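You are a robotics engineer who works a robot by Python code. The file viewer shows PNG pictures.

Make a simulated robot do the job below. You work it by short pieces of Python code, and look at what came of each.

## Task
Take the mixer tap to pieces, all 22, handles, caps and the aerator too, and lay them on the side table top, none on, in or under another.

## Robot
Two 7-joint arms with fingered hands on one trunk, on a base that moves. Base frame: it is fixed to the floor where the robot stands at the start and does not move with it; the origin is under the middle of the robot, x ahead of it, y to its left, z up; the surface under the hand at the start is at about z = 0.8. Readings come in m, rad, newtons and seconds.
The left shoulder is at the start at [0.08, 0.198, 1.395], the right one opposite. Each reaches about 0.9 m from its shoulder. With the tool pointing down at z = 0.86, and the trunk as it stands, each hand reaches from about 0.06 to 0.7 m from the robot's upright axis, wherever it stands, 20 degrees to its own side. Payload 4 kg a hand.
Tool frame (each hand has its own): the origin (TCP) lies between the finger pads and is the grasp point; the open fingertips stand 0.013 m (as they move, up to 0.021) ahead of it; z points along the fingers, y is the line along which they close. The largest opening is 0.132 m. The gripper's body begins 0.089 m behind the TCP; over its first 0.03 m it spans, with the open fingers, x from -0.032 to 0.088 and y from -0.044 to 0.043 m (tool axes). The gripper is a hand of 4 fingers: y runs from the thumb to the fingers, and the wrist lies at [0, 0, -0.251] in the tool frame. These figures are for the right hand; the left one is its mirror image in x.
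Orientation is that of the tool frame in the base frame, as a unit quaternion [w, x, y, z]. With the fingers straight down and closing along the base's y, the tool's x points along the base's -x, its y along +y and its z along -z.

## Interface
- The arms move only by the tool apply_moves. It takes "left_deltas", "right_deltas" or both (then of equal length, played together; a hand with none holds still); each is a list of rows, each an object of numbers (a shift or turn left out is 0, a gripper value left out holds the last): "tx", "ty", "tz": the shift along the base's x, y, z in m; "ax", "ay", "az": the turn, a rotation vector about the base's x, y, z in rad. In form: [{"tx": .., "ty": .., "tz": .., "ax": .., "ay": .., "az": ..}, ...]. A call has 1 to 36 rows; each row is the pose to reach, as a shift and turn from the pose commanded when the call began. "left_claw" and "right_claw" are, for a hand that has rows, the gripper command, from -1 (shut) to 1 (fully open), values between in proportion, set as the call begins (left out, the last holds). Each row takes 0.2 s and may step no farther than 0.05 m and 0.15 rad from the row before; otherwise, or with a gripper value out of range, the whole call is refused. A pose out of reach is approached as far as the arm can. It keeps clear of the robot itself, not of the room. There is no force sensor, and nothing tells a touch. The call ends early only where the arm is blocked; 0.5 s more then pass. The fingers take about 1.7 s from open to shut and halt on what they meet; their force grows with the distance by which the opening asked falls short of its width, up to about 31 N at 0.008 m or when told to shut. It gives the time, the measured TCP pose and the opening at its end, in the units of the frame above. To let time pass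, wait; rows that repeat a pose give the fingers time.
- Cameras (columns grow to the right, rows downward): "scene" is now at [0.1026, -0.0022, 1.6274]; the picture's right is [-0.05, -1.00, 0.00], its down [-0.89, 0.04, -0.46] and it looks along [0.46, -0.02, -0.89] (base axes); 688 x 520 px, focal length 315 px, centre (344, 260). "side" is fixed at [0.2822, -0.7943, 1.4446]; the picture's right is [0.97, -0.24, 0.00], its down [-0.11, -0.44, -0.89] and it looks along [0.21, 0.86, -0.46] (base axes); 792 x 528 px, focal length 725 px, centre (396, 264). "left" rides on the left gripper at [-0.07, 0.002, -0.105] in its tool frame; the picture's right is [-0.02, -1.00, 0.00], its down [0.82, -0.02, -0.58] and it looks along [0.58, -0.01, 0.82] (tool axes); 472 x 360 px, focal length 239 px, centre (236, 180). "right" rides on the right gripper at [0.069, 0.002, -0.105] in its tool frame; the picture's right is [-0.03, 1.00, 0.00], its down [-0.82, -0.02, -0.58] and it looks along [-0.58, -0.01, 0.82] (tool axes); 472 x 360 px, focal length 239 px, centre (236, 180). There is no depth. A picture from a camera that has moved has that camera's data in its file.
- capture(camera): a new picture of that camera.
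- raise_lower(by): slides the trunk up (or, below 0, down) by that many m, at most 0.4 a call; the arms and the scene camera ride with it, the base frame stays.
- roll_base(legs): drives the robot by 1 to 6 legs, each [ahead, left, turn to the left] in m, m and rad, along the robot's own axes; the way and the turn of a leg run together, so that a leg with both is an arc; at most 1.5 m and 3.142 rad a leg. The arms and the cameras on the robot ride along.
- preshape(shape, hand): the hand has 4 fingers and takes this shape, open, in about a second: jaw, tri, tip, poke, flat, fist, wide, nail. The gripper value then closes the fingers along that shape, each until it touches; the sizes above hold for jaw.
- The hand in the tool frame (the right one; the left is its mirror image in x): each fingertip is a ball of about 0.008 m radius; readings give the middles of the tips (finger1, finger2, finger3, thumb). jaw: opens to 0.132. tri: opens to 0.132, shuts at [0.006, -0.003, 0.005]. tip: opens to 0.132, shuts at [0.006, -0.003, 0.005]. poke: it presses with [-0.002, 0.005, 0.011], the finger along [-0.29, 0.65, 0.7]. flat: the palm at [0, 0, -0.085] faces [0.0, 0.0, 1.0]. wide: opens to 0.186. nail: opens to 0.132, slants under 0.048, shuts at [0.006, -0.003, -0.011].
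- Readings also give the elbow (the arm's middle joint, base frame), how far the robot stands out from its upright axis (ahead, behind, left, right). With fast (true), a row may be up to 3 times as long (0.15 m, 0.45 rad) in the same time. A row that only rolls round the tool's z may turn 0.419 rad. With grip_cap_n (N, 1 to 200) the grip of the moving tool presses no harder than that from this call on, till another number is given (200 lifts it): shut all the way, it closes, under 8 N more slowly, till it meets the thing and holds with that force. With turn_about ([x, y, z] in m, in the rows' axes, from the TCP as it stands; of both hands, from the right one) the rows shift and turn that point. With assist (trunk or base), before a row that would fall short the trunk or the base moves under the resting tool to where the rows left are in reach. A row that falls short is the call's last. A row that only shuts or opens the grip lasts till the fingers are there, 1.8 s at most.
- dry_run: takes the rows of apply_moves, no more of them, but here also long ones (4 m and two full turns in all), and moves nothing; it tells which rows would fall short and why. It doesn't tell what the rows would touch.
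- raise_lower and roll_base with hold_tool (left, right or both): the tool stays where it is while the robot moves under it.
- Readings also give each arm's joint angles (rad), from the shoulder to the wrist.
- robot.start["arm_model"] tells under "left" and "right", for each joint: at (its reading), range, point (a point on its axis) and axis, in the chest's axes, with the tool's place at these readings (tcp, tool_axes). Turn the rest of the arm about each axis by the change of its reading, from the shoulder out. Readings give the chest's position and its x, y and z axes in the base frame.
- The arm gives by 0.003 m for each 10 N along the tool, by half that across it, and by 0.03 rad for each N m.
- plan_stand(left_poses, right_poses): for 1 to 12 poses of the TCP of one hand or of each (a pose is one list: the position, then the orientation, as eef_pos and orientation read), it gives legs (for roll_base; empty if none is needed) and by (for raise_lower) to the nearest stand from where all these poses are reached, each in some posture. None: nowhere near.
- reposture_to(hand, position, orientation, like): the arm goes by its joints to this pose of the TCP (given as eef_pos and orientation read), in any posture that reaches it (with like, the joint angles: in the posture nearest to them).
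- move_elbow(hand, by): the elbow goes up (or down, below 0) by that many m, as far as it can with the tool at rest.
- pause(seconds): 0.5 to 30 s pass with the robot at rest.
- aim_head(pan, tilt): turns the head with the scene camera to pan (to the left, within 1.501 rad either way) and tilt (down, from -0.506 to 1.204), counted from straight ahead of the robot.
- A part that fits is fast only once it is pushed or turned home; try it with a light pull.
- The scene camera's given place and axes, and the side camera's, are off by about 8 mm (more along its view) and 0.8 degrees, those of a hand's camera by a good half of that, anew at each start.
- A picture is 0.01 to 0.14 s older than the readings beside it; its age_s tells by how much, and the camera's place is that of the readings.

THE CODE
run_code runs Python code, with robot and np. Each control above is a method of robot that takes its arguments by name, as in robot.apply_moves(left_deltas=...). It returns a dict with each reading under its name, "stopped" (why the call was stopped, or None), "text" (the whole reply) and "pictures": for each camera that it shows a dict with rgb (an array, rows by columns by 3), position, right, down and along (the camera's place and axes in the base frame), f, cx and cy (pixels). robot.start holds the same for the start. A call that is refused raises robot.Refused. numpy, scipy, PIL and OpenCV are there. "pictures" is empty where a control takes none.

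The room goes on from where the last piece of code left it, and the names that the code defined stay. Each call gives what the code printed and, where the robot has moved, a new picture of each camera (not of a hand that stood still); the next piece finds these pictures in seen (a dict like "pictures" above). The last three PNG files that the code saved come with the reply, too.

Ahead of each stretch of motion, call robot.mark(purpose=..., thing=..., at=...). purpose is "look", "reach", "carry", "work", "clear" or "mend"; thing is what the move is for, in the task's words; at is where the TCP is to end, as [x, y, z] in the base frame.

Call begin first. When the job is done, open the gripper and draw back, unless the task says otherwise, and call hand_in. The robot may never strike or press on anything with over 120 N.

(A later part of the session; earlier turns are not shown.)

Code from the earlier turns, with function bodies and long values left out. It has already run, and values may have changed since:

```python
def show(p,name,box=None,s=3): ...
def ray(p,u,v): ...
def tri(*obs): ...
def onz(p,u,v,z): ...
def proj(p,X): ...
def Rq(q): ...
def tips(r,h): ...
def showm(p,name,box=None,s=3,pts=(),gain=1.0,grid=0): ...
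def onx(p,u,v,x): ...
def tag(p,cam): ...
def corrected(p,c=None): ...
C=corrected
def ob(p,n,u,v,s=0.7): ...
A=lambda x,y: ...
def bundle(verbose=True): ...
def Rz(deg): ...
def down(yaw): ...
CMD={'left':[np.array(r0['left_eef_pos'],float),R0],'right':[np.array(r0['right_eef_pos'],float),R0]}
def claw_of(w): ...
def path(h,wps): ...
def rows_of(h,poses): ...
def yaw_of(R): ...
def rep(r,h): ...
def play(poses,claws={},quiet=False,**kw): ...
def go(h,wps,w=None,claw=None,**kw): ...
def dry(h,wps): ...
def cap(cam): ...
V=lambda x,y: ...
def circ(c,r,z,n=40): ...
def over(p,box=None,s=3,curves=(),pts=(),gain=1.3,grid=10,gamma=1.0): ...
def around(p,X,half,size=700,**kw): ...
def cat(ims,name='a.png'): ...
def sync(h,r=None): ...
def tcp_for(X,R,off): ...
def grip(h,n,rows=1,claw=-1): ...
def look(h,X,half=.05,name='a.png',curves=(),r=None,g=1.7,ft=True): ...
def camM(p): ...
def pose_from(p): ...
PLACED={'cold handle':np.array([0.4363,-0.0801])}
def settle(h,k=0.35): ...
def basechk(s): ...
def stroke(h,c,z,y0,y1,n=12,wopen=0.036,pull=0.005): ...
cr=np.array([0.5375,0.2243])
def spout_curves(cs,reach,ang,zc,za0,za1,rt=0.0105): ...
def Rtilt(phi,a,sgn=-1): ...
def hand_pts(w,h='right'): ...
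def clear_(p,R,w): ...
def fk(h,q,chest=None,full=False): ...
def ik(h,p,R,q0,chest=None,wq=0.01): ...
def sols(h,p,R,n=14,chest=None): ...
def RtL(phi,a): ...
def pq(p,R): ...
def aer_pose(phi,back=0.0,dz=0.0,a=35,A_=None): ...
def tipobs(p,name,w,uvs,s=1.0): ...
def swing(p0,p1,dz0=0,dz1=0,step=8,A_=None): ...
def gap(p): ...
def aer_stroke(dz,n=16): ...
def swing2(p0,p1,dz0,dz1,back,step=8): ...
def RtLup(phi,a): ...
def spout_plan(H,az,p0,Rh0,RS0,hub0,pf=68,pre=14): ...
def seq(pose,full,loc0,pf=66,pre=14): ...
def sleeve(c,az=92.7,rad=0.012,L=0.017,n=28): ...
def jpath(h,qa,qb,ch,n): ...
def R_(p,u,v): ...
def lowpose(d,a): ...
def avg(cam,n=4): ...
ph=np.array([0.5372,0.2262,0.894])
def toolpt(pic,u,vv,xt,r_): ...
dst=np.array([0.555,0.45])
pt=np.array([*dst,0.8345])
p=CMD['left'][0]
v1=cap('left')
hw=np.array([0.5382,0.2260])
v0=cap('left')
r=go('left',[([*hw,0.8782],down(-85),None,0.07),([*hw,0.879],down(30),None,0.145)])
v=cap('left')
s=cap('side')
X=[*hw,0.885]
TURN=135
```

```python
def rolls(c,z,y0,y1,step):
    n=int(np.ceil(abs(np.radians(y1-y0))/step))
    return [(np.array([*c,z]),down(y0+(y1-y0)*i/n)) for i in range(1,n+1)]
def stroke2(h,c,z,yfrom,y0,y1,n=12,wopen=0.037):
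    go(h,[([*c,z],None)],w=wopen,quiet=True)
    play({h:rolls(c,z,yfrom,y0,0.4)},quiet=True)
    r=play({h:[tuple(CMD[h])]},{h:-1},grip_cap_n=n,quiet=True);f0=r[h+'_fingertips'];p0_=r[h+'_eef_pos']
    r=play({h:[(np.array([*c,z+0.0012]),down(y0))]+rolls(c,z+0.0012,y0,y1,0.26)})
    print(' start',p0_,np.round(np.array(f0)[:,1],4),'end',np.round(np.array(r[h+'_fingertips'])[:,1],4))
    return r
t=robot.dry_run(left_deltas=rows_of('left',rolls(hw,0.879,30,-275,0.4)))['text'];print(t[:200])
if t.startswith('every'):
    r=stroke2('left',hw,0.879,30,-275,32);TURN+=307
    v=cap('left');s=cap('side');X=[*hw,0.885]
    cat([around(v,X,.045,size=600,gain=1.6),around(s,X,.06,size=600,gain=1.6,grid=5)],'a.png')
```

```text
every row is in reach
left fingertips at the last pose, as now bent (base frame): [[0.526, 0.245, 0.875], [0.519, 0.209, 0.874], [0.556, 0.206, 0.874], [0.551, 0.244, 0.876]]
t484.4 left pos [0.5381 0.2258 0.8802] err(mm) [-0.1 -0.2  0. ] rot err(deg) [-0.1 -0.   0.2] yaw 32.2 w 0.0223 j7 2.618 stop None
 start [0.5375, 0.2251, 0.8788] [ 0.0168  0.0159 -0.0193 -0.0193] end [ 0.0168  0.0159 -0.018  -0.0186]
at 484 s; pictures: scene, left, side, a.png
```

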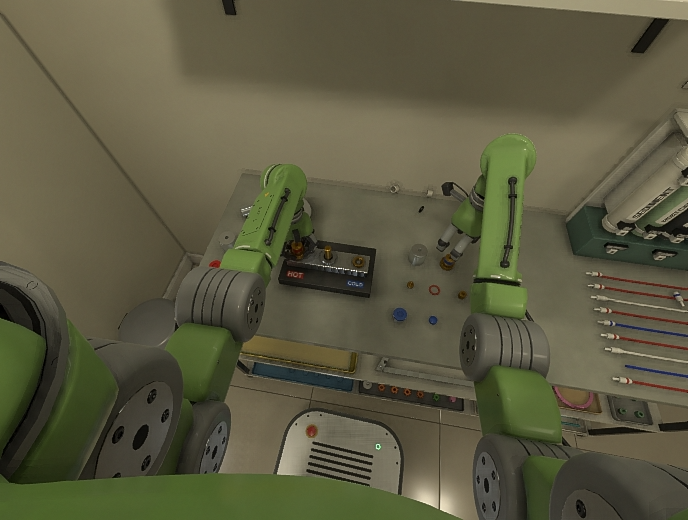

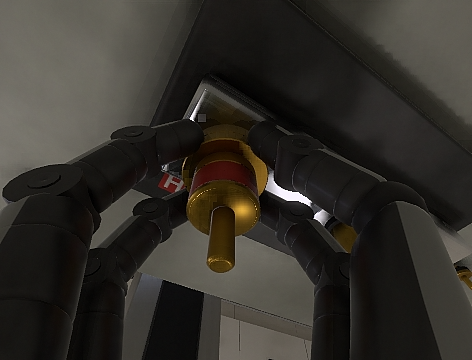

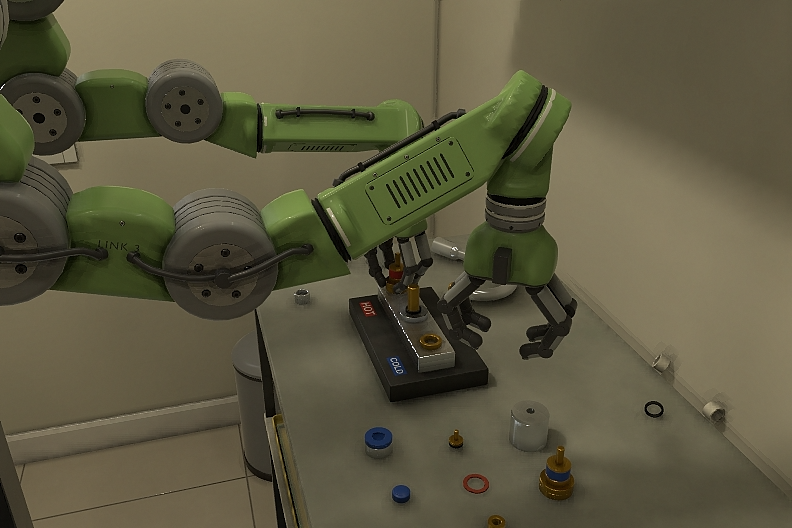

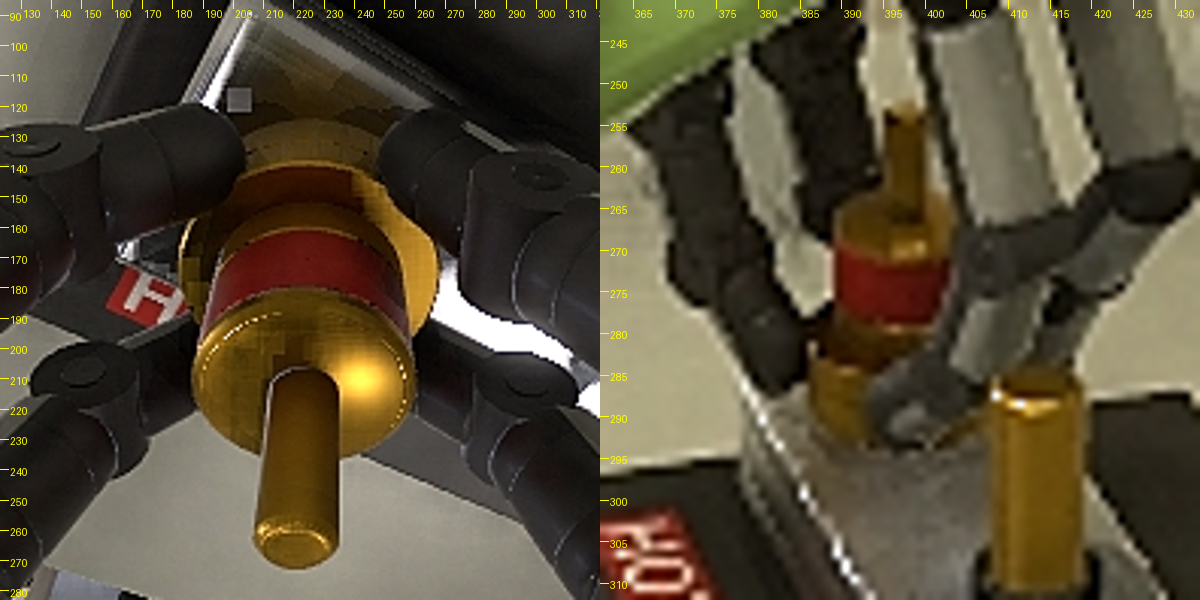

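```python
r=stroke2('left',hw,0.8808,32,-290,35);TURN+=325
r=stroke2('left',hw,0.8826,35,-290,35);TURN+=325
r=go('left',[([*hw,0.889],None,0.002)])
print(TURN)
v=cap('left');s=cap('side');X=[*hw,0.885]
cat([around(v,X,.045,size=600,gain=1.6),around(s,X,.06,size=600,gain=1.6,grid=5)],'a.png')
```

```text
t495.5 left pos [0.5396 0.2238 0.8823] err(mm) [ 1.4 -2.2  0.3] rot err(deg) [-0.3  0.  -0.1] yaw 34.9 w 0.0217 j7 2.642 stop None
 start [0.5389, 0.225, 0.8809] [ 0.0186  0.0178 -0.0177 -0.0179] end [ 0.0172  0.0167 -0.0169 -0.0175]
t506.8 left pos [0.539  0.2255 0.8844] err(mm) [ 0.8 -0.5  0.6] rot err(deg) [-0.1  0.1 -0.1] yaw 34.9 w 0.0217 j7 2.642 stop None
 start [0.5377, 0.2256, 0.8819] [ 0.0153  0.0177 -0.0198 -0.0176] end [ 0.0153  0.0177 -0.0182 -0.017 ]
t507.9 left pos [0.5389 0.2256 0.8841] err(mm) [ 0.7 -0.4 -4.9] rot err(deg) [-0.3  0.  -0.4] yaw 34.6 w 0.0218 j7 2.642 stop None
1092
at 508 s; pictures: scene, left, side, a.png
```

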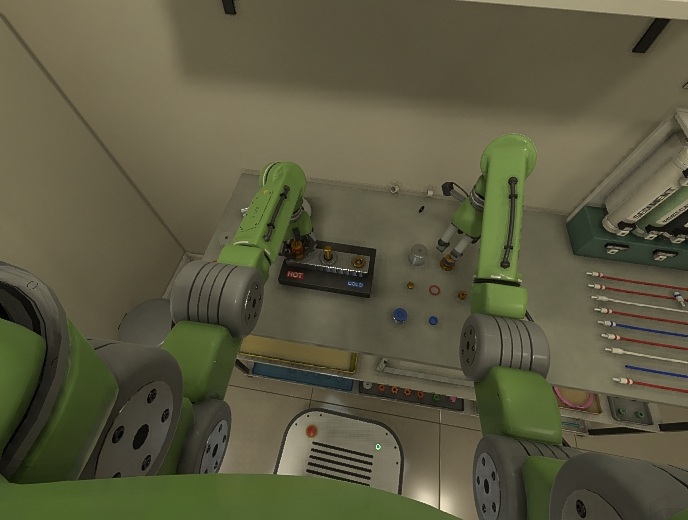

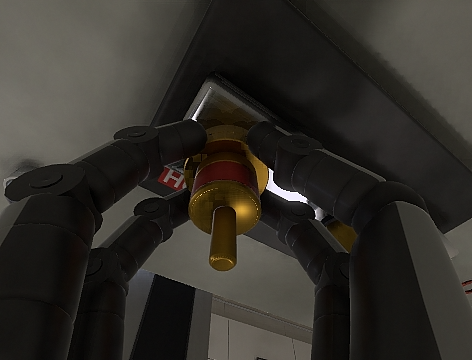

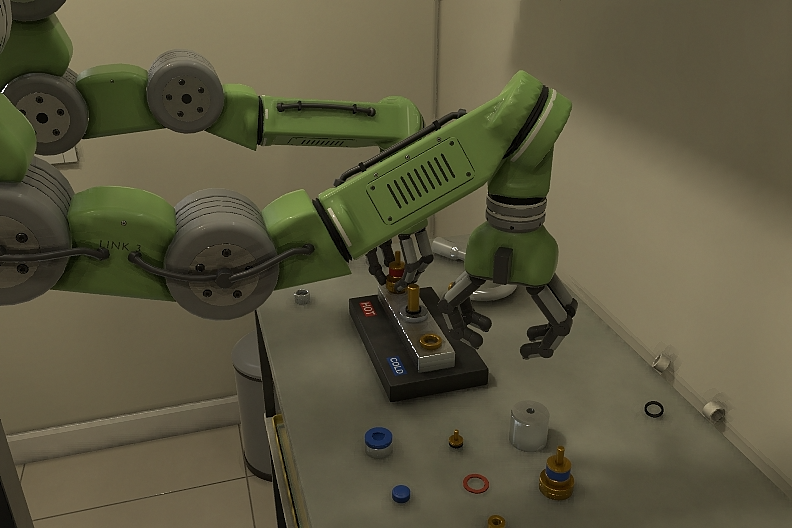

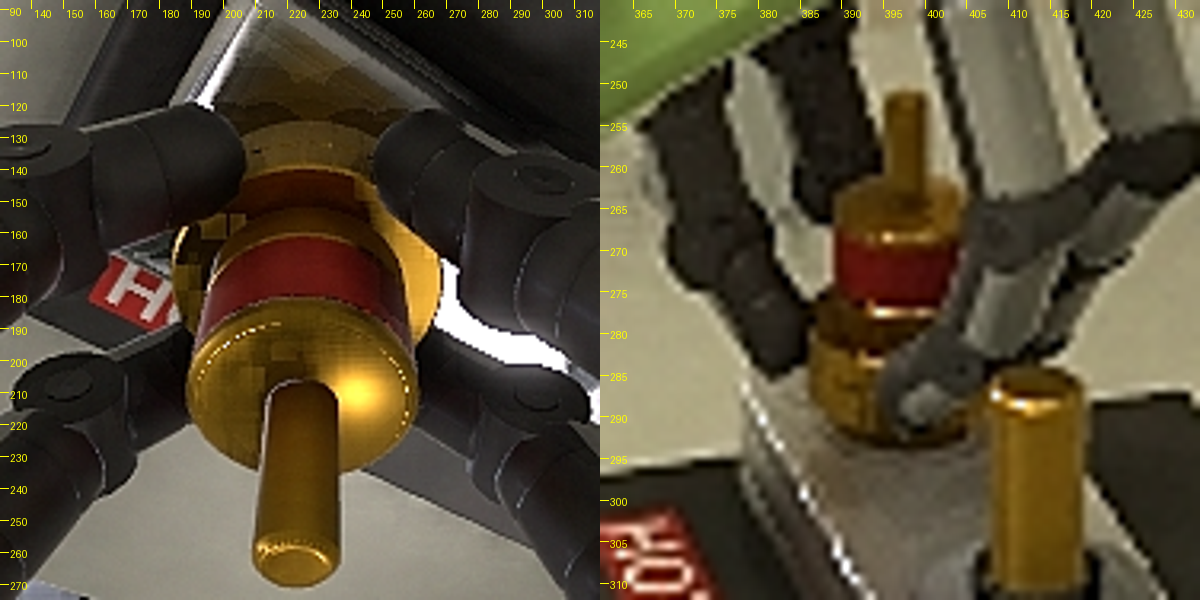

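```python
r=go('left',[([*hw,0.8845],None)],quiet=True)
r=stroke2('left',hw,0.8845,35,-180,0);TURN+=180
r=go('left',[([*hw,0.8905],None,0.002)])
print(TURN)
v=cap('left');s=cap('side');X=[*hw,0.885]
cat([around(v,X,.045,size=600,gain=1.6),around(s,X,.06,size=600,gain=1.6,grid=5)],'a.png')
```

```text
t516.9 left pos [0.5395 0.2257 0.8854] err(mm) [ 1.3 -0.3 -0.3] rot err(deg) [-0.1  0.  -0.1] yaw -0.1 w 0.0203 j7 2.035 stop None
 start [0.5386, 0.2249, 0.8843] [ 0.0171  0.0173 -0.0182 -0.0156] end [ 0.0171  0.0173 -0.0164 -0.0156]
t518.0 left pos [0.5396 0.2267 0.8892] err(mm) [ 1.4  0.7 -1.3] rot err(deg) [ 0.1 -0.1 -0.2] yaw -0.2 w 0.0196 j7 2.04 stop None
1272
at 518 s; pictures: scene, left, side, a.png
```

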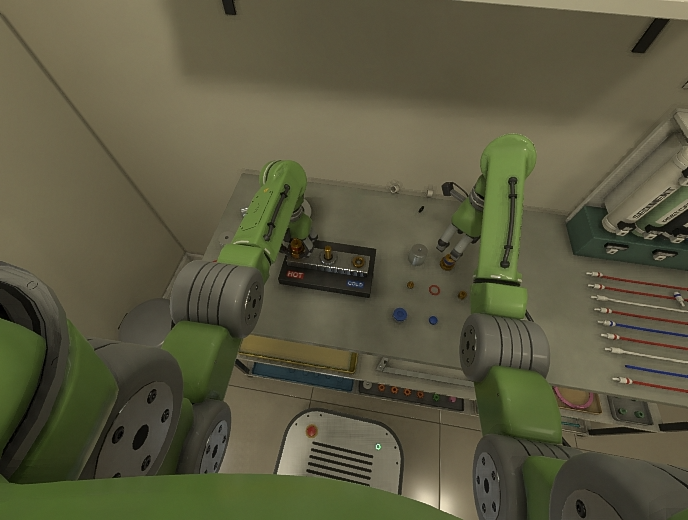

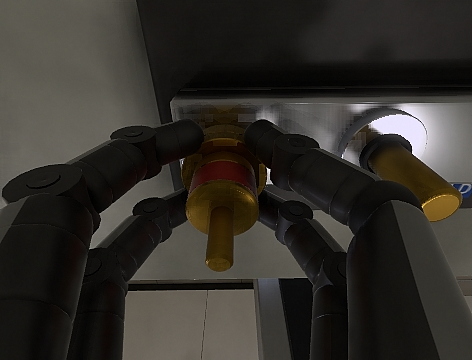

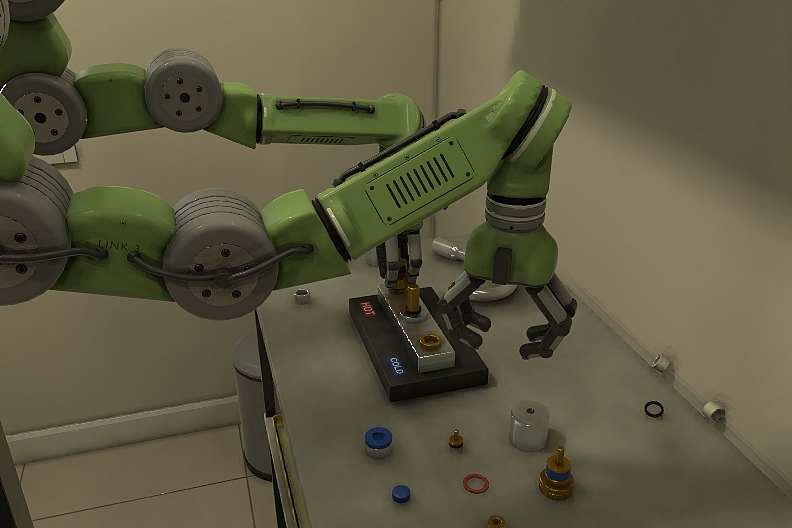

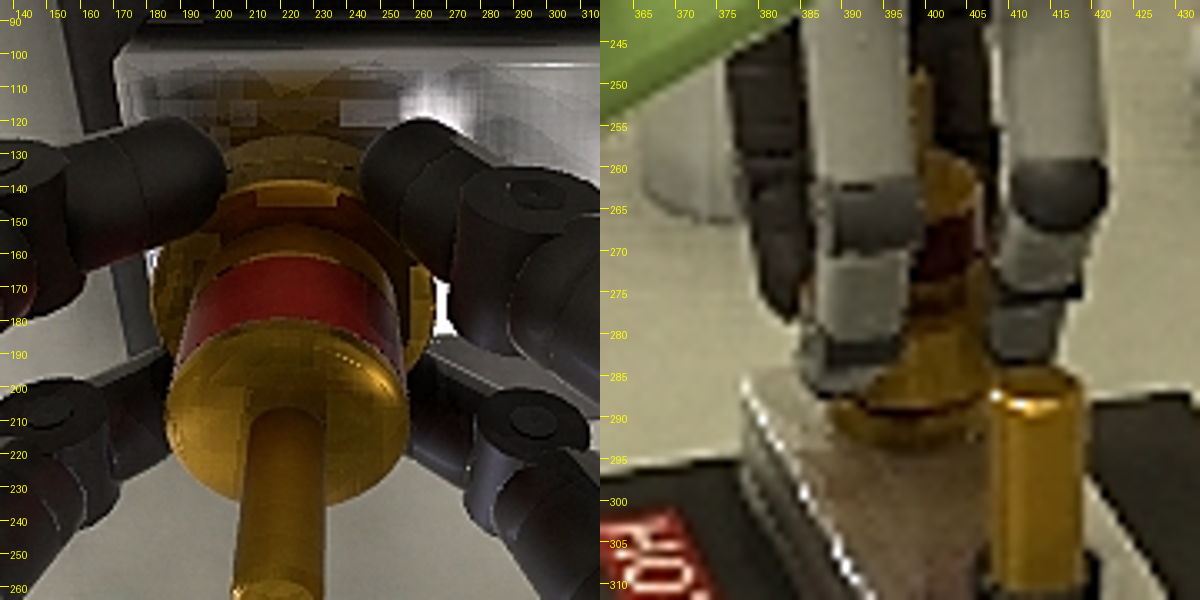

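```python
h2=hw+[-0.0008,-0.0006]
r=go('left',[([*h2,0.90],None,0.003),([*h2,0.945],None,0.008)])
print(r['left_fingertips'])
v,s=look('left',[*hw,0.895],.06,ft=False)
```

```text
t520.5 left pos [0.5374 0.2253 0.9455] err(mm) [ 0.  -0.1  0.5] rot err(deg) [ 0.1 -0.1 -0.2] yaw -0.2 w 0.0197 j7 2.117 stop None
[[-0.0173, 0.0171, 0.0045], [0.0174, 0.0173, 0.0045], [0.0183, -0.0164, 0.0052], [-0.0186, -0.0162, 0.0049]]
at 520 s; pictures: scene, left, side, a.png
```

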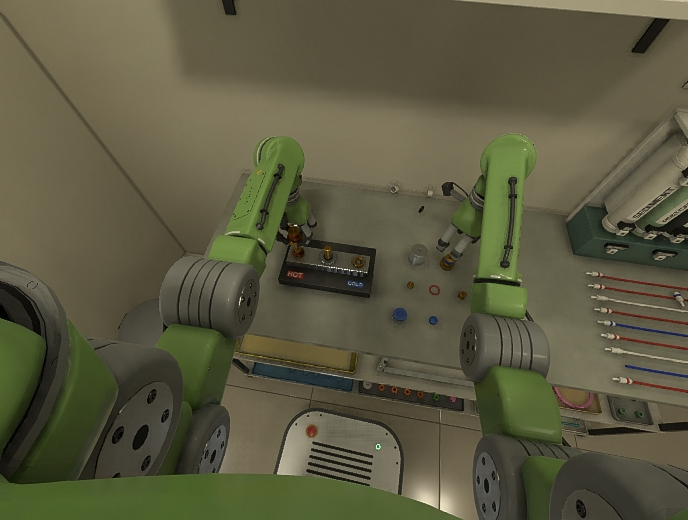

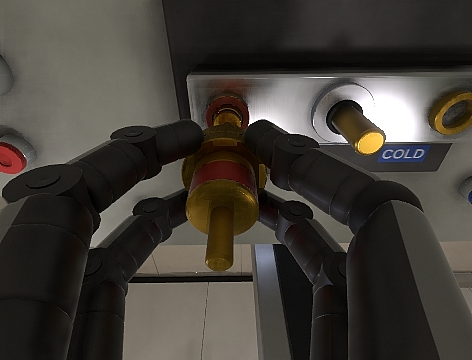

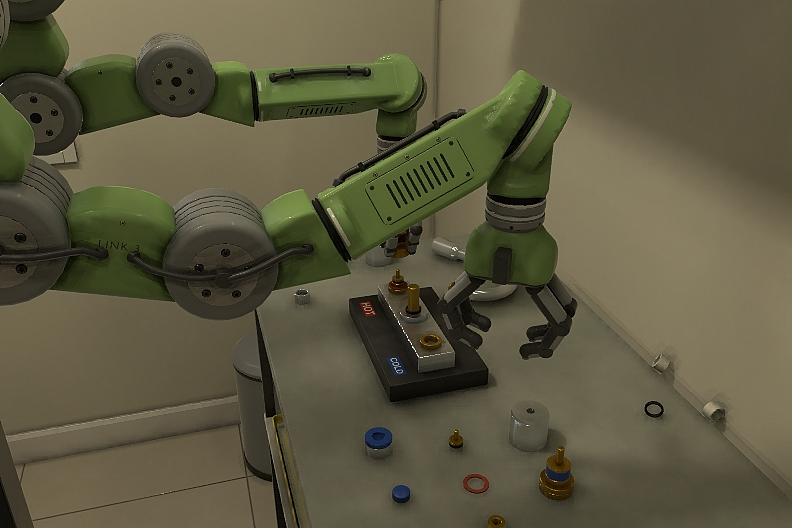

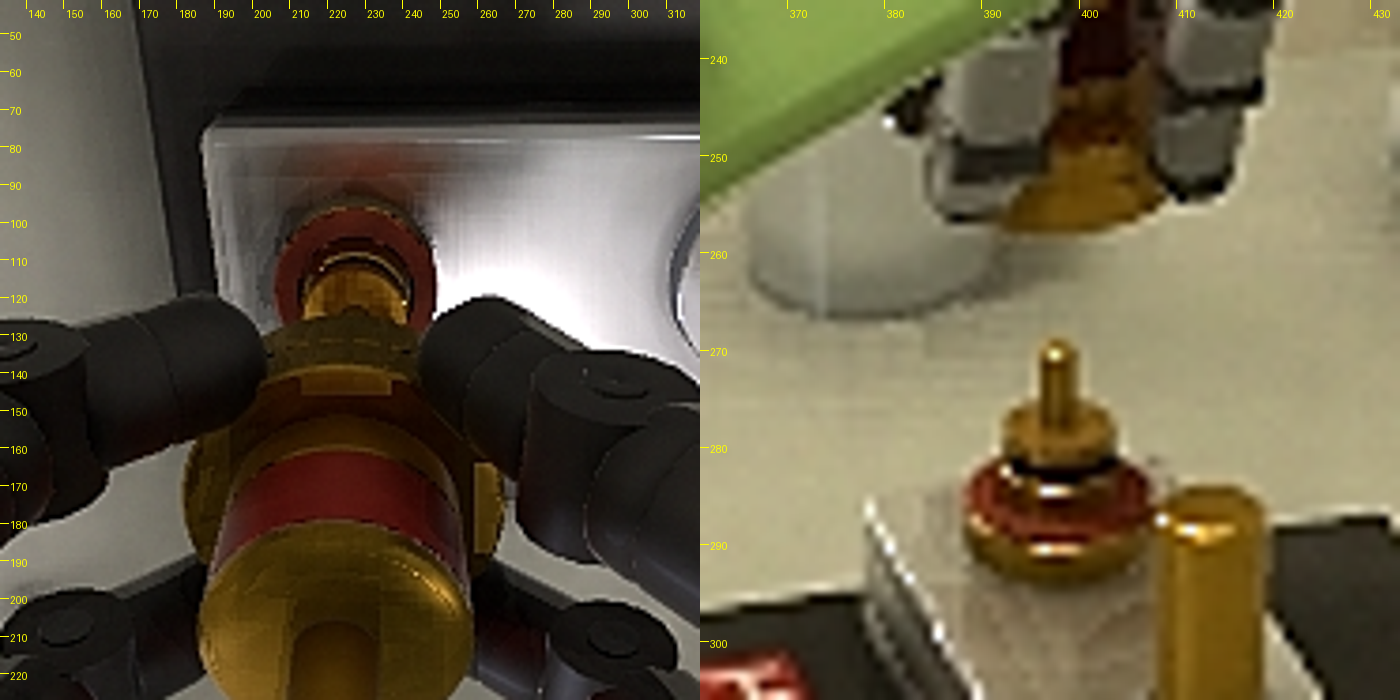

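```python
dst=np.array([0.552,0.352]);pt=np.array([*dst,0.8182])
robot.mark(purpose='carry',thing='hot headwork',at=[float(x) for x in pt])
p=CMD['left'][0]
r=go('left',[(p+[0.004,0.04,0.0],None,0.02),(pt+[-0.002,-0.025,0.085],None,0.035),(pt+[0,0,0.025],None,0.025),(pt+[0,0,0.004],None,0.008),(pt,None,0.002)])
v0=cap('left');print(r['left_fingertips'])
PLACED['hot headwork']=tuple(dst)
robot.mark(purpose='clear',thing='hot headwork',at=[0.552,0.352,0.89])
r=go('left',[(pt+[0,0,0.0005],None,0.0002)],w=0.040,quiet=True)
v1=cap('left')
r=go('left',[(pt+[0,0,0.075],None,0.025)],quiet=True)
robot.mark(purpose='reach',thing='hot jumper',at=[0.520,0.2255,0.8995])
pj=np.array([0.5380-0.018,0.2256,0.8995])
r=go('left',[(pj+[0.012,0.05,0.03],None,0.03),(pj+[0,0,0.025],None,0.02),(pj+[0,0,0.016],None,0.005)],w=0.020)
v=cap('left');X=[*dst,0.83]
cat([around(v0,X,.05,size=400,gain=1.6),around(v1,X,.05,size=400,gain=1.6),around(v,[cr[0],cr[1],0.895],.035,size=600,gain=1.5,pts=tips(r,'left'),curves=[circ(np.array([0.5383,0.2252]),0.0025,0.8975)])],'a.png')
```

```text
t523.8 left pos [0.5517 0.3506 0.8182] err(mm) [-0.3 -1.4  0. ] rot err(deg) [ 0.1  0.  -0.2] yaw -0.2 w 0.0197 j7 1.709 stop None
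[[-0.0173, 0.0171, 0.0045], [0.0174, 0.0173, 0.0045], [0.0176, -0.0171, 0.0038], [-0.0186, -0.0162, 0.0049]]
t528.3 left pos [0.5205 0.2251 0.915 ] err(mm) [ 0.5 -0.5 -0.5] rot err(deg) [ 0.1  0.  -0.2] yaw -0.2 w 0.019 j7 2.07 stop None
at 528 s; pictures: scene, left, side, a.png
```

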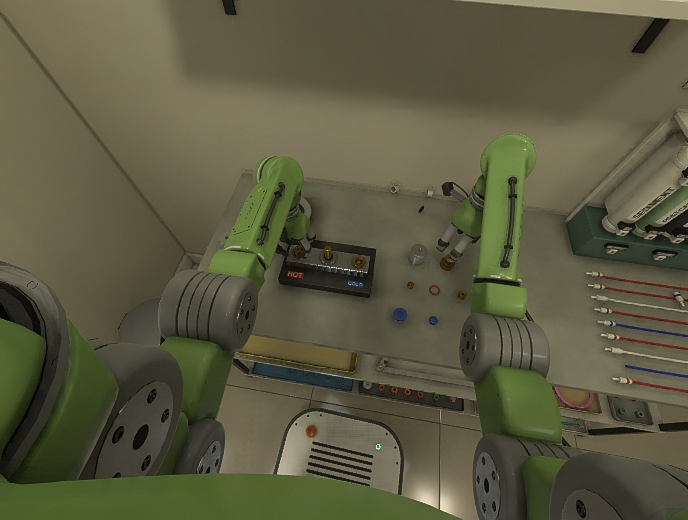

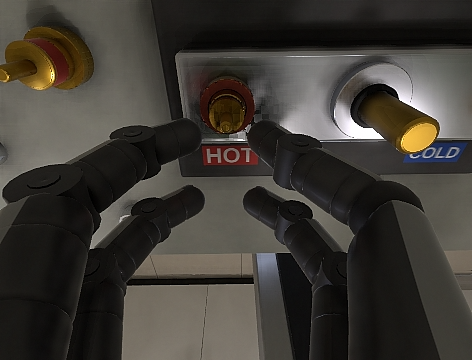

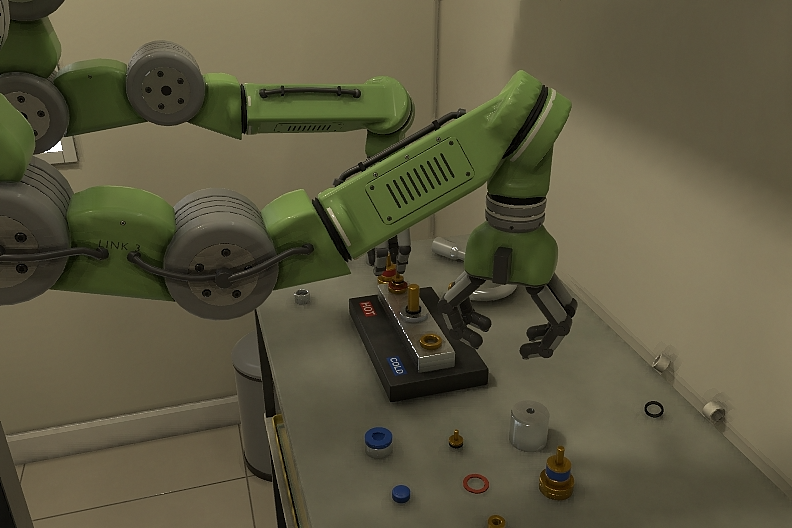

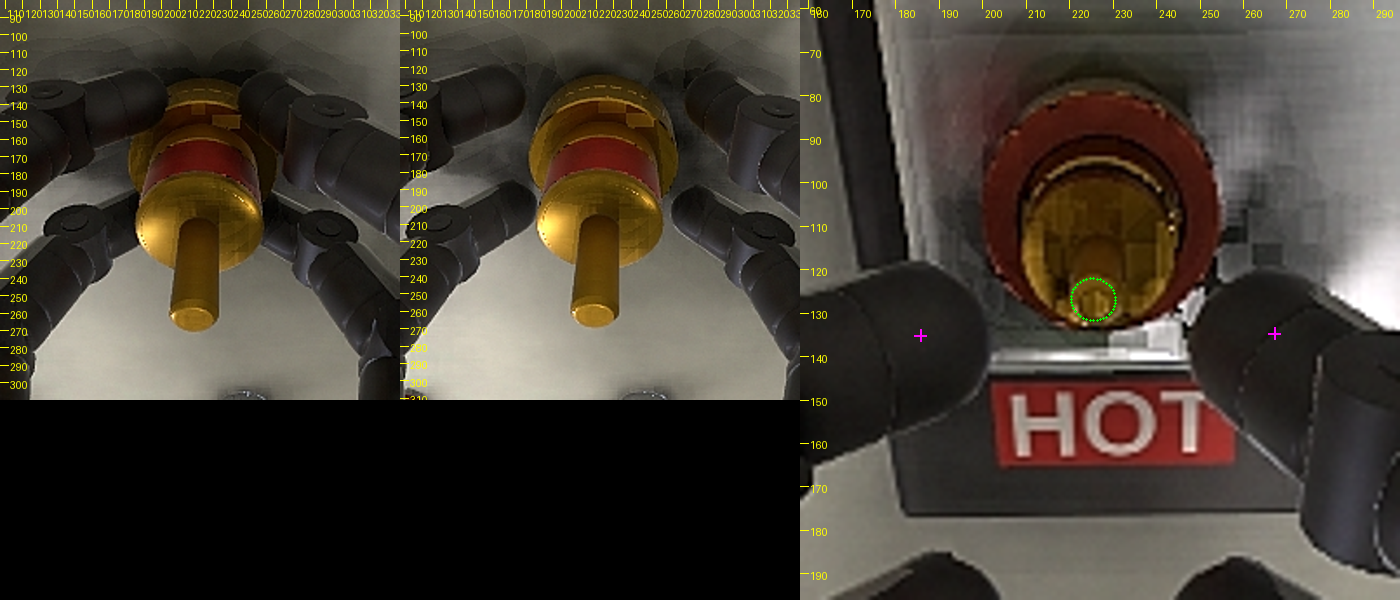

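```python
pj=pj+[-0.0004,-0.0003,0]
r=go('left',[(pj,None,0.006)],quiet=True)
r=grip('left',5,rows=4)
v0=cap('left')
robot.mark(purpose='carry',thing='hot jumper',at=[0.452,0.375,0.828])
r=go('left',[(pj+[0,0,0.006],None,0.002),(pj+[0,0,0.028],None,0.006)])
print(r['left_fingertips'])
v=cap('left');s=cap('side');X=[cr[0],cr[1],0.9]
cat([around(v0,X,.035,size=470,gain=1.7),around(v,X,.035,size=470,gain=1.7),around(s,X,.045,size=470,gain=1.7)],'a.png')
```

```text
t530.8 left pos [0.5212 0.2251 0.8987] err(mm) [ 1.6 -0.2 -0.8] rot err(deg) [ 0.1 -0.1 -0.2] yaw -0.2 w 0.0 j7 2.051 stop None
[[-0.0183, 0.0102, 0.0068], [0.0187, 0.0059, 0.0052], [0.0181, -0.0061, 0.0048], [-0.0187, -0.008, 0.006]]
t532.6 left pos [0.5199 0.2243 0.9262] err(mm) [ 0.3 -1.  -1.3] rot err(deg) [ 0.1 -0.1 -0.2] yaw -0.2 w 0.0 j7 2.086 stop None
[[-0.0183, 0.0102, 0.0068], [0.0187, 0.0059, 0.0052], [0.0181, -0.0061, 0.0048], [-0.0187, -0.008, 0.006]]
at 533 s; pictures: scene, left, side, a.png
```

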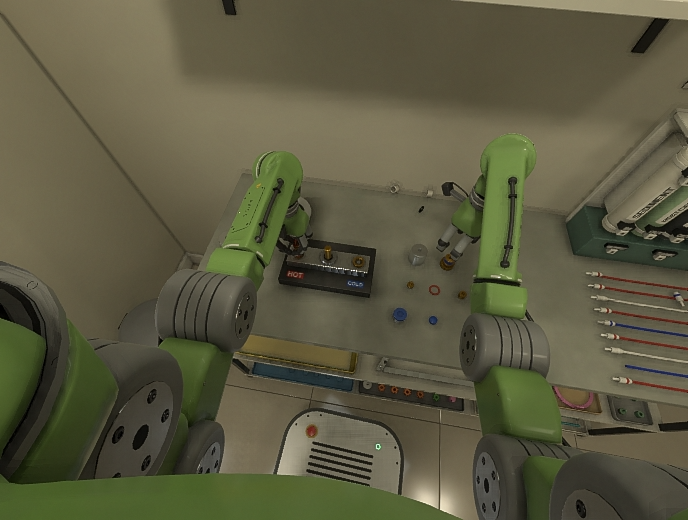

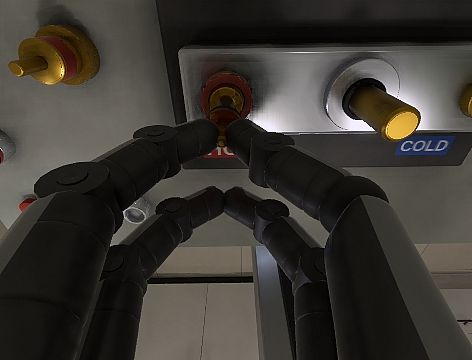

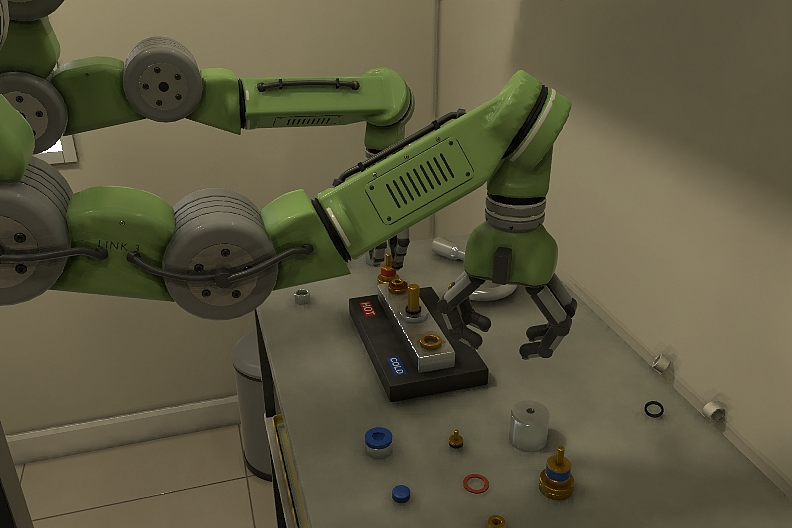

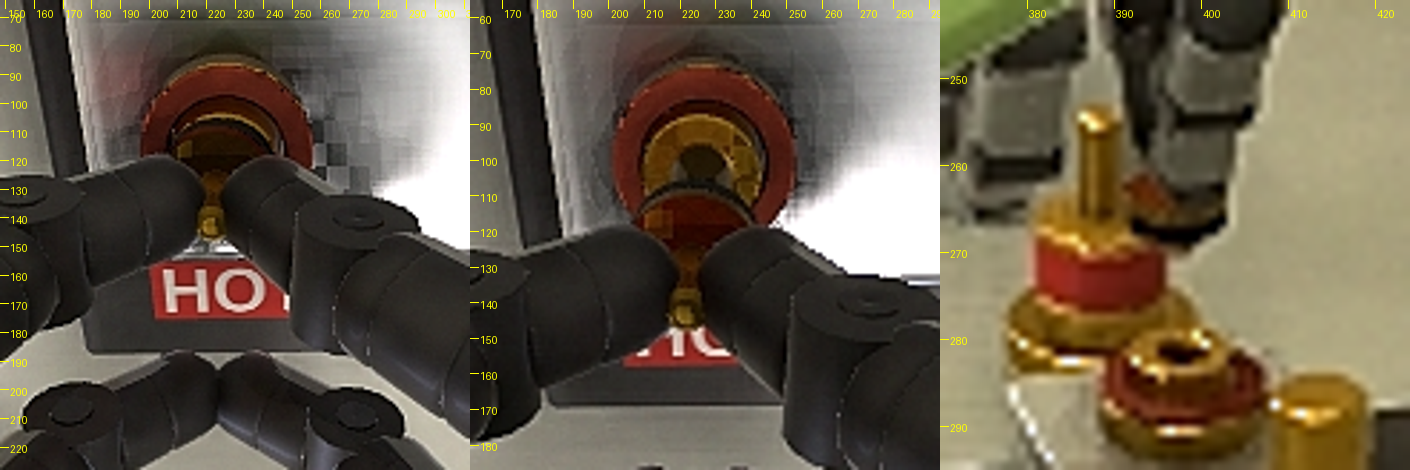

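```python
dst=np.array([0.47,0.375]);pt=np.array([dst[0]-0.018,dst[1],0.8285])
p=CMD['left'][0]
r=go('left',[(p+[-0.022,0.035,0.0],None,0.02),(pt+[0.004,-0.025,0.055],None,0.035),(pt+[0,0,0.018],None,0.022),(pt+[0,0,0.004],None,0.007),(pt,None,0.002)])
print(r['left_fingertips'])
v=cap('left');s=cap('side');X=[*dst,0.815]
cat([around(v,X,.03,gain=1.7),around(s,X,.04,gain=1.8,pts=[[*dst,0.8]])],'a.png')
```

```text
t535.7 left pos [0.4536 0.3758 0.829 ] err(mm) [1.6 0.8 0.5] rot err(deg) [ 0.1 -0.1 -0.2] yaw -0.2 w 0.0 j7 1.625 stop None
[[-0.0189, 0.0088, 0.0057], [0.0187, 0.0059, 0.0052], [0.0181, -0.0061, 0.0048], [-0.0187, -0.008, 0.006]]
at 536 s; pictures: scene, left, side, a.png
```

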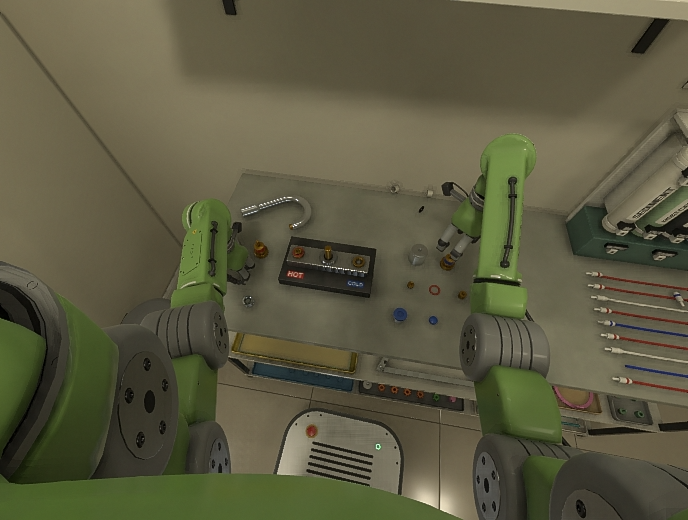

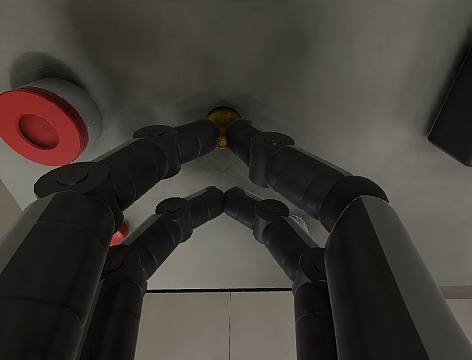

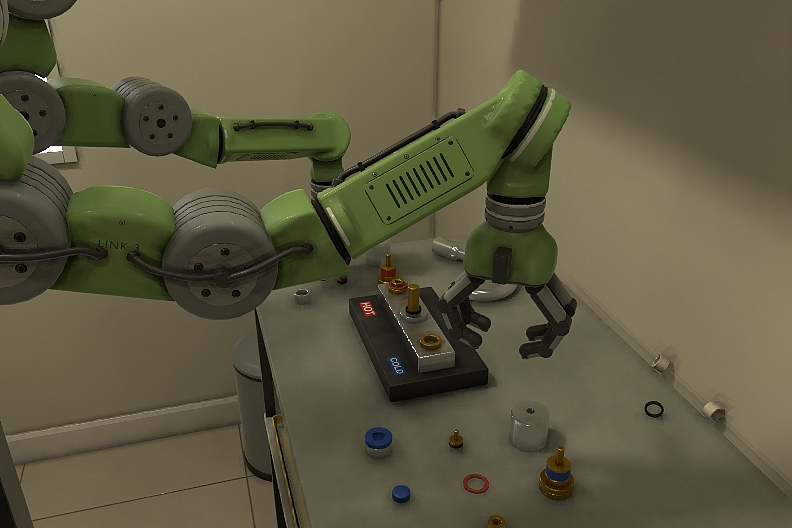

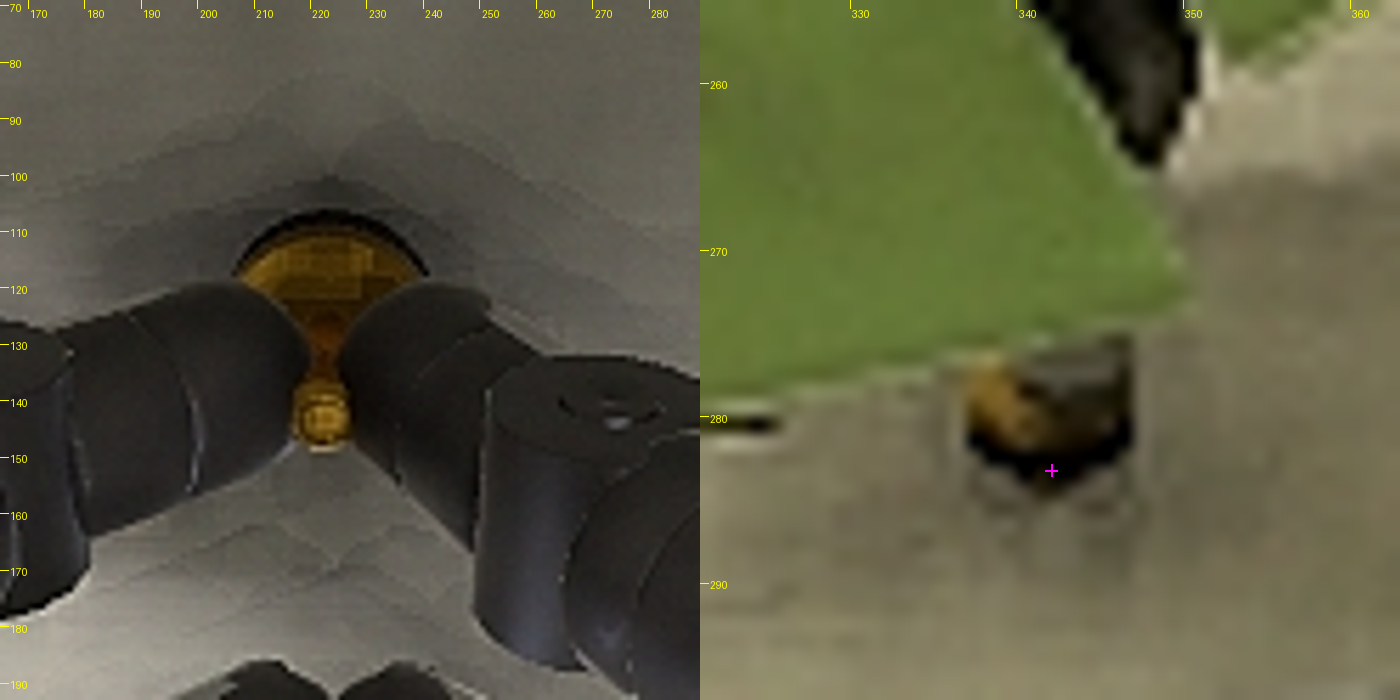

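```python
PLACED['hot jumper']=tuple(dst)
robot.mark(purpose='clear',thing='hot jumper',at=[0.452,0.375,0.87])
r=go('left',[(pt+[0,0,-0.0006],None,0.0002)],w=0.022,quiet=True)
v1=cap('left')
r=go('left',[(pt+[0,0,0.04],None,0.02)],quiet=True)
robot.mark(purpose='reach',thing='hot fibre washer',at=[0.520,0.2255,0.8762])
pw=np.array([0.5376-0.018,0.2256,0.8765])
r=go('left',[(pw+[-0.025,0.06,0.035],None,0.035),(pw+[0,0,0.03],None,0.025),(pw+[0,0,0.014],None,0.008)],w=0.038)
v=cap('left');s=cap('side');X=[*dst,0.815]
cat([around(v1,X,.03,size=400,gain=1.6),around(s,X,.04,size=400,gain=1.8),around(v,[cr[0],cr[1],0.872],.035,size=600,gain=1.5,pts=tips(r,'left'),curves=[circ(np.array([0.5383,0.2252]),0.016,0.870)])],'a.png')
```

```text
t540.8 left pos [0.5205 0.2246 0.8893] err(mm) [ 0.9 -1.  -1.2] rot err(deg) [ 0.1  0.  -0.2] yaw -0.2 w 0.0372 j7 2.063 stop None
at 541 s; pictures: scene, left, side, a.png
```

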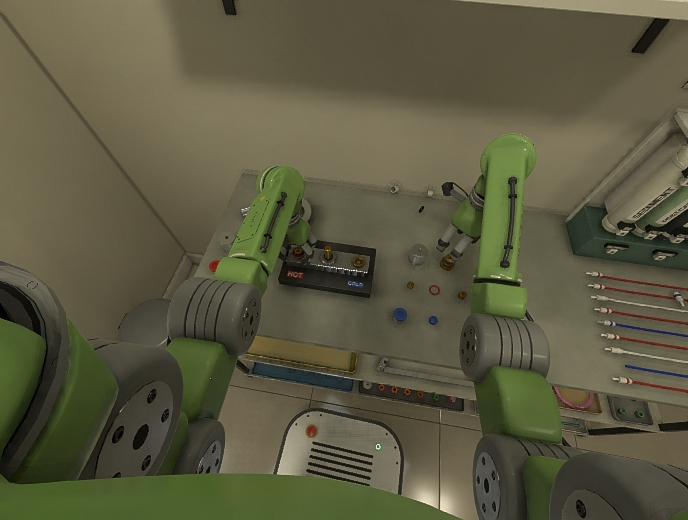

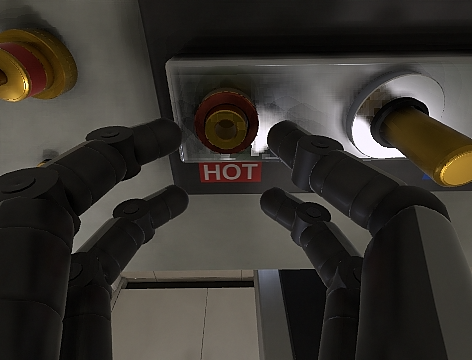

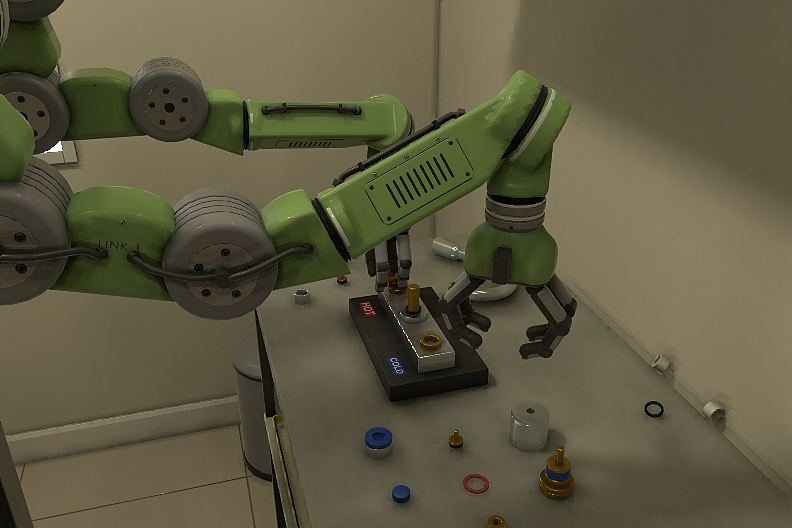

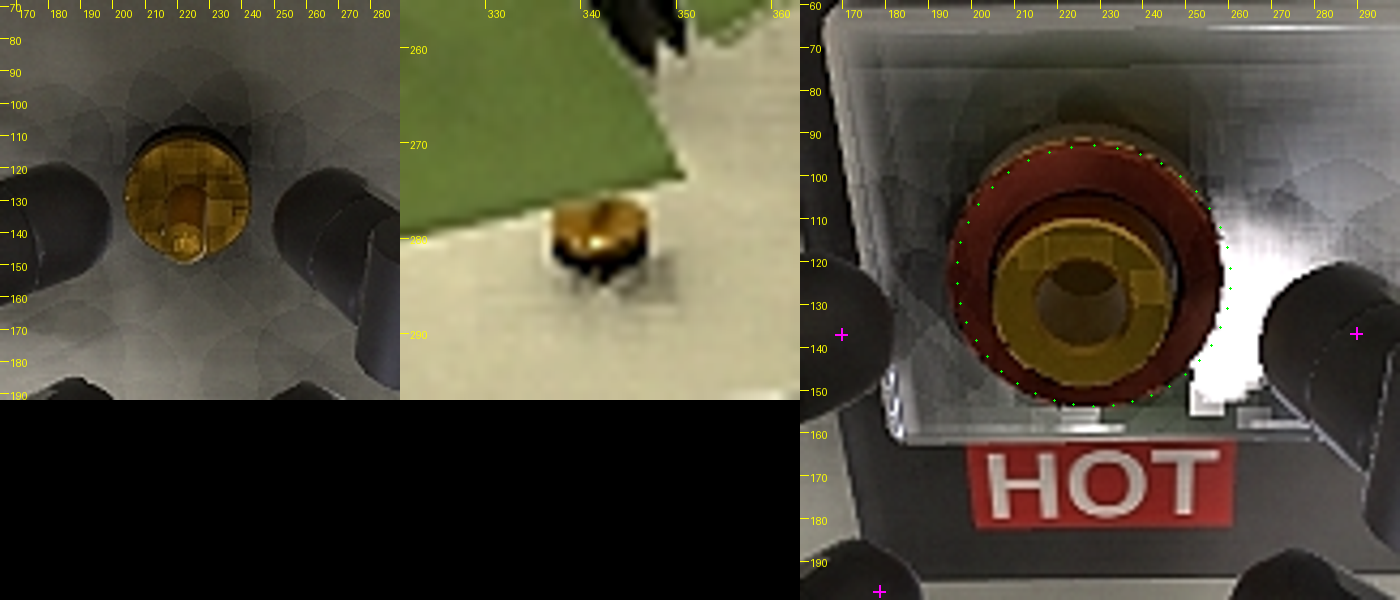

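```python
pw=np.array([0.5376-0.018,0.2252,0.8768])
r=go('left',[(pw,None,0.005)],quiet=True)
r=grip('left',4,rows=3)
v0=cap('left')
robot.mark(purpose='carry',thing='hot fibre washer',at=[0.372,0.392,0.817])
r=go('left',[(pw+[0,0,0.004],None,0.001),(pw+[0,0,0.018],None,0.003)])
print(r['left_fingertips'])
v=cap('left');s=cap('side');X=[cr[0],cr[1],0.88]
cat([around(v0,X,.035,size=470,gain=1.7),around(v,X,.035,size=470,gain=1.7),around(s,X,.045,size=470,gain=1.7)],'a.png')
```

```text
t543.3 left pos [0.5207 0.2231 0.876 ] err(mm) [ 1.1 -2.1 -0.8] rot err(deg) [ 0.1 -0.1 -0.2] yaw -0.2 w 0.0186 j7 2.049 stop None
[[-0.0188, 0.0254, 0.0051], [0.0178, 0.0077, 0.0054], [0.0184, -0.0094, 0.0055], [-0.0195, -0.0232, 0.0068]]
t545.6 left pos [0.5194 0.2239 0.8963] err(mm) [-0.2 -1.3  1.5] rot err(deg) [ 0.1 -0.1 -0.2] yaw -0.2 w 0.0 j7 2.07 stop None
[[-0.0182, 0.0108, 0.0054], [0.0177, 0.0072, 0.0063], [0.0186, -0.0073, 0.0061], [-0.019, -0.0067, 0.0053]]
at 546 s; pictures: scene, left, side, a.png
```

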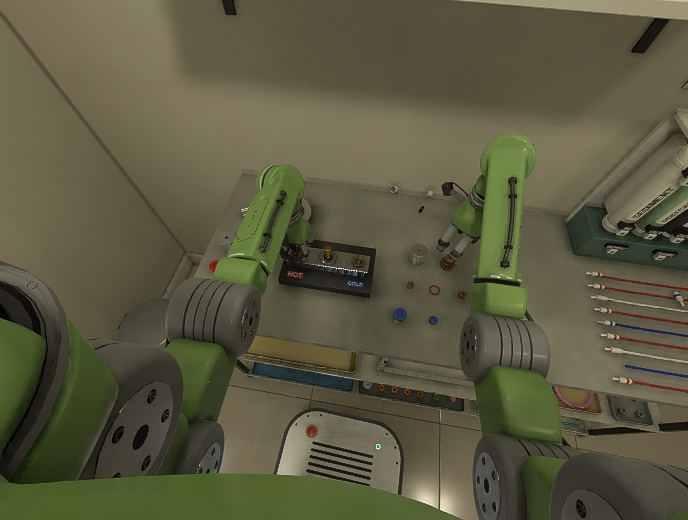

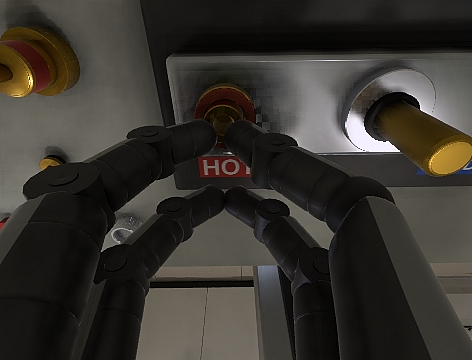

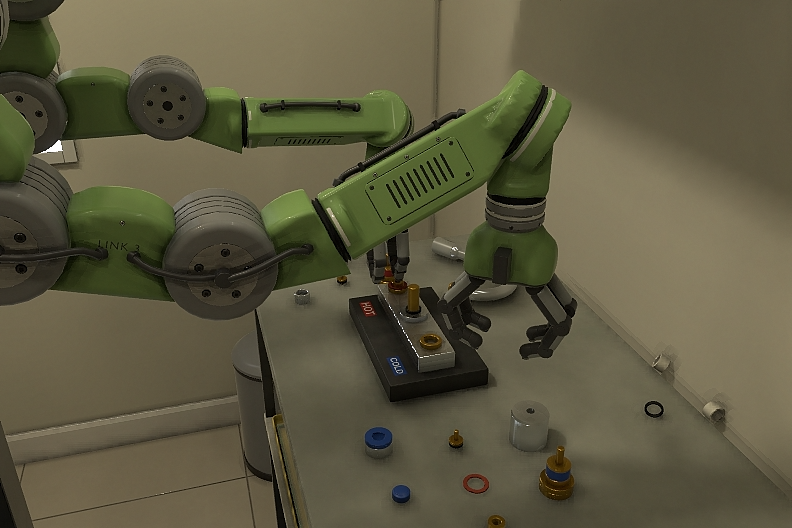

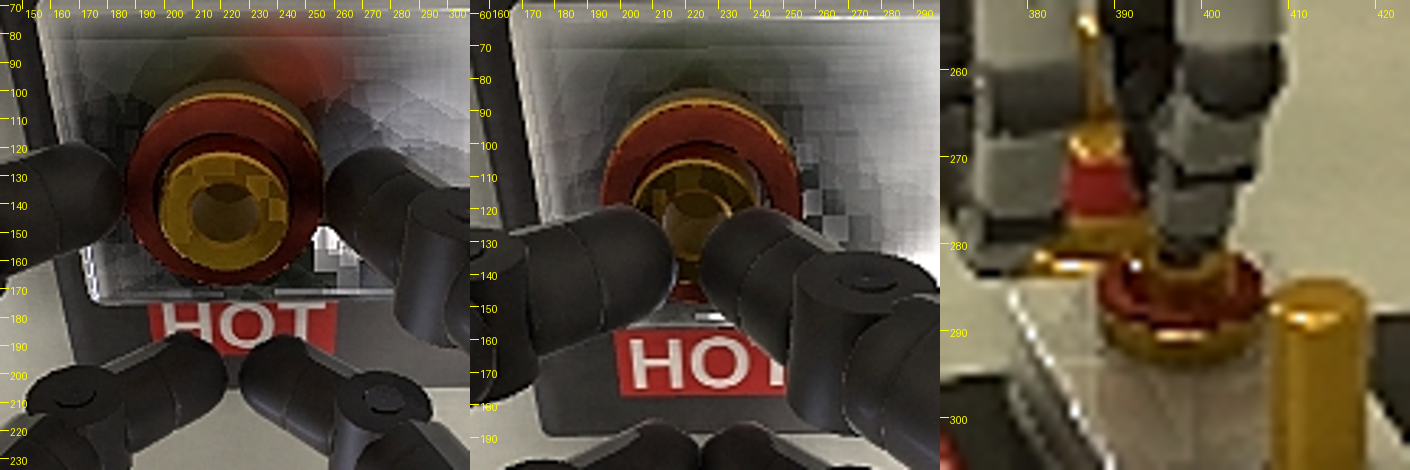

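```python
robot.mark(purpose='mend',thing='hot fibre washer',at=[0.5196,0.2252,0.8772])
pw=np.array([0.5372-0.018,0.2256,0.8776])
r=go('left',[(pw+[0,0,0.012],None,0.001)],w=0.037,quiet=True)
r=go('left',[(pw,None,0.004)])
r=grip('left',4,rows=5)
v0=cap('left');s=cap('side');X=[cr[0],cr[1],0.872]
cat([around(v0,X,.03,gain=1.7),around(s,X,.035,gain=1.7)],'a.png')
```

```text
t548.8 left pos [0.5196 0.224  0.8782] err(mm) [ 0.4 -1.6  0.6] rot err(deg) [ 0.1  0.  -0.2] yaw -0.2 w 0.0377 j7 2.049 stop None
t550.7 left pos [0.5198 0.2252 0.8789] err(mm) [ 0.6 -0.4  1.3] rot err(deg) [ 0.1 -0.1 -0.2] yaw -0.2 w 0.0153 j7 2.049 stop None
[[-0.0182, 0.0219, 0.0049], [0.0185, 0.0065, 0.0051], [0.018, -0.0058, 0.0049], [-0.0186, -0.0204, 0.0052]]
at 551 s; pictures: scene, left, side, a.png
```

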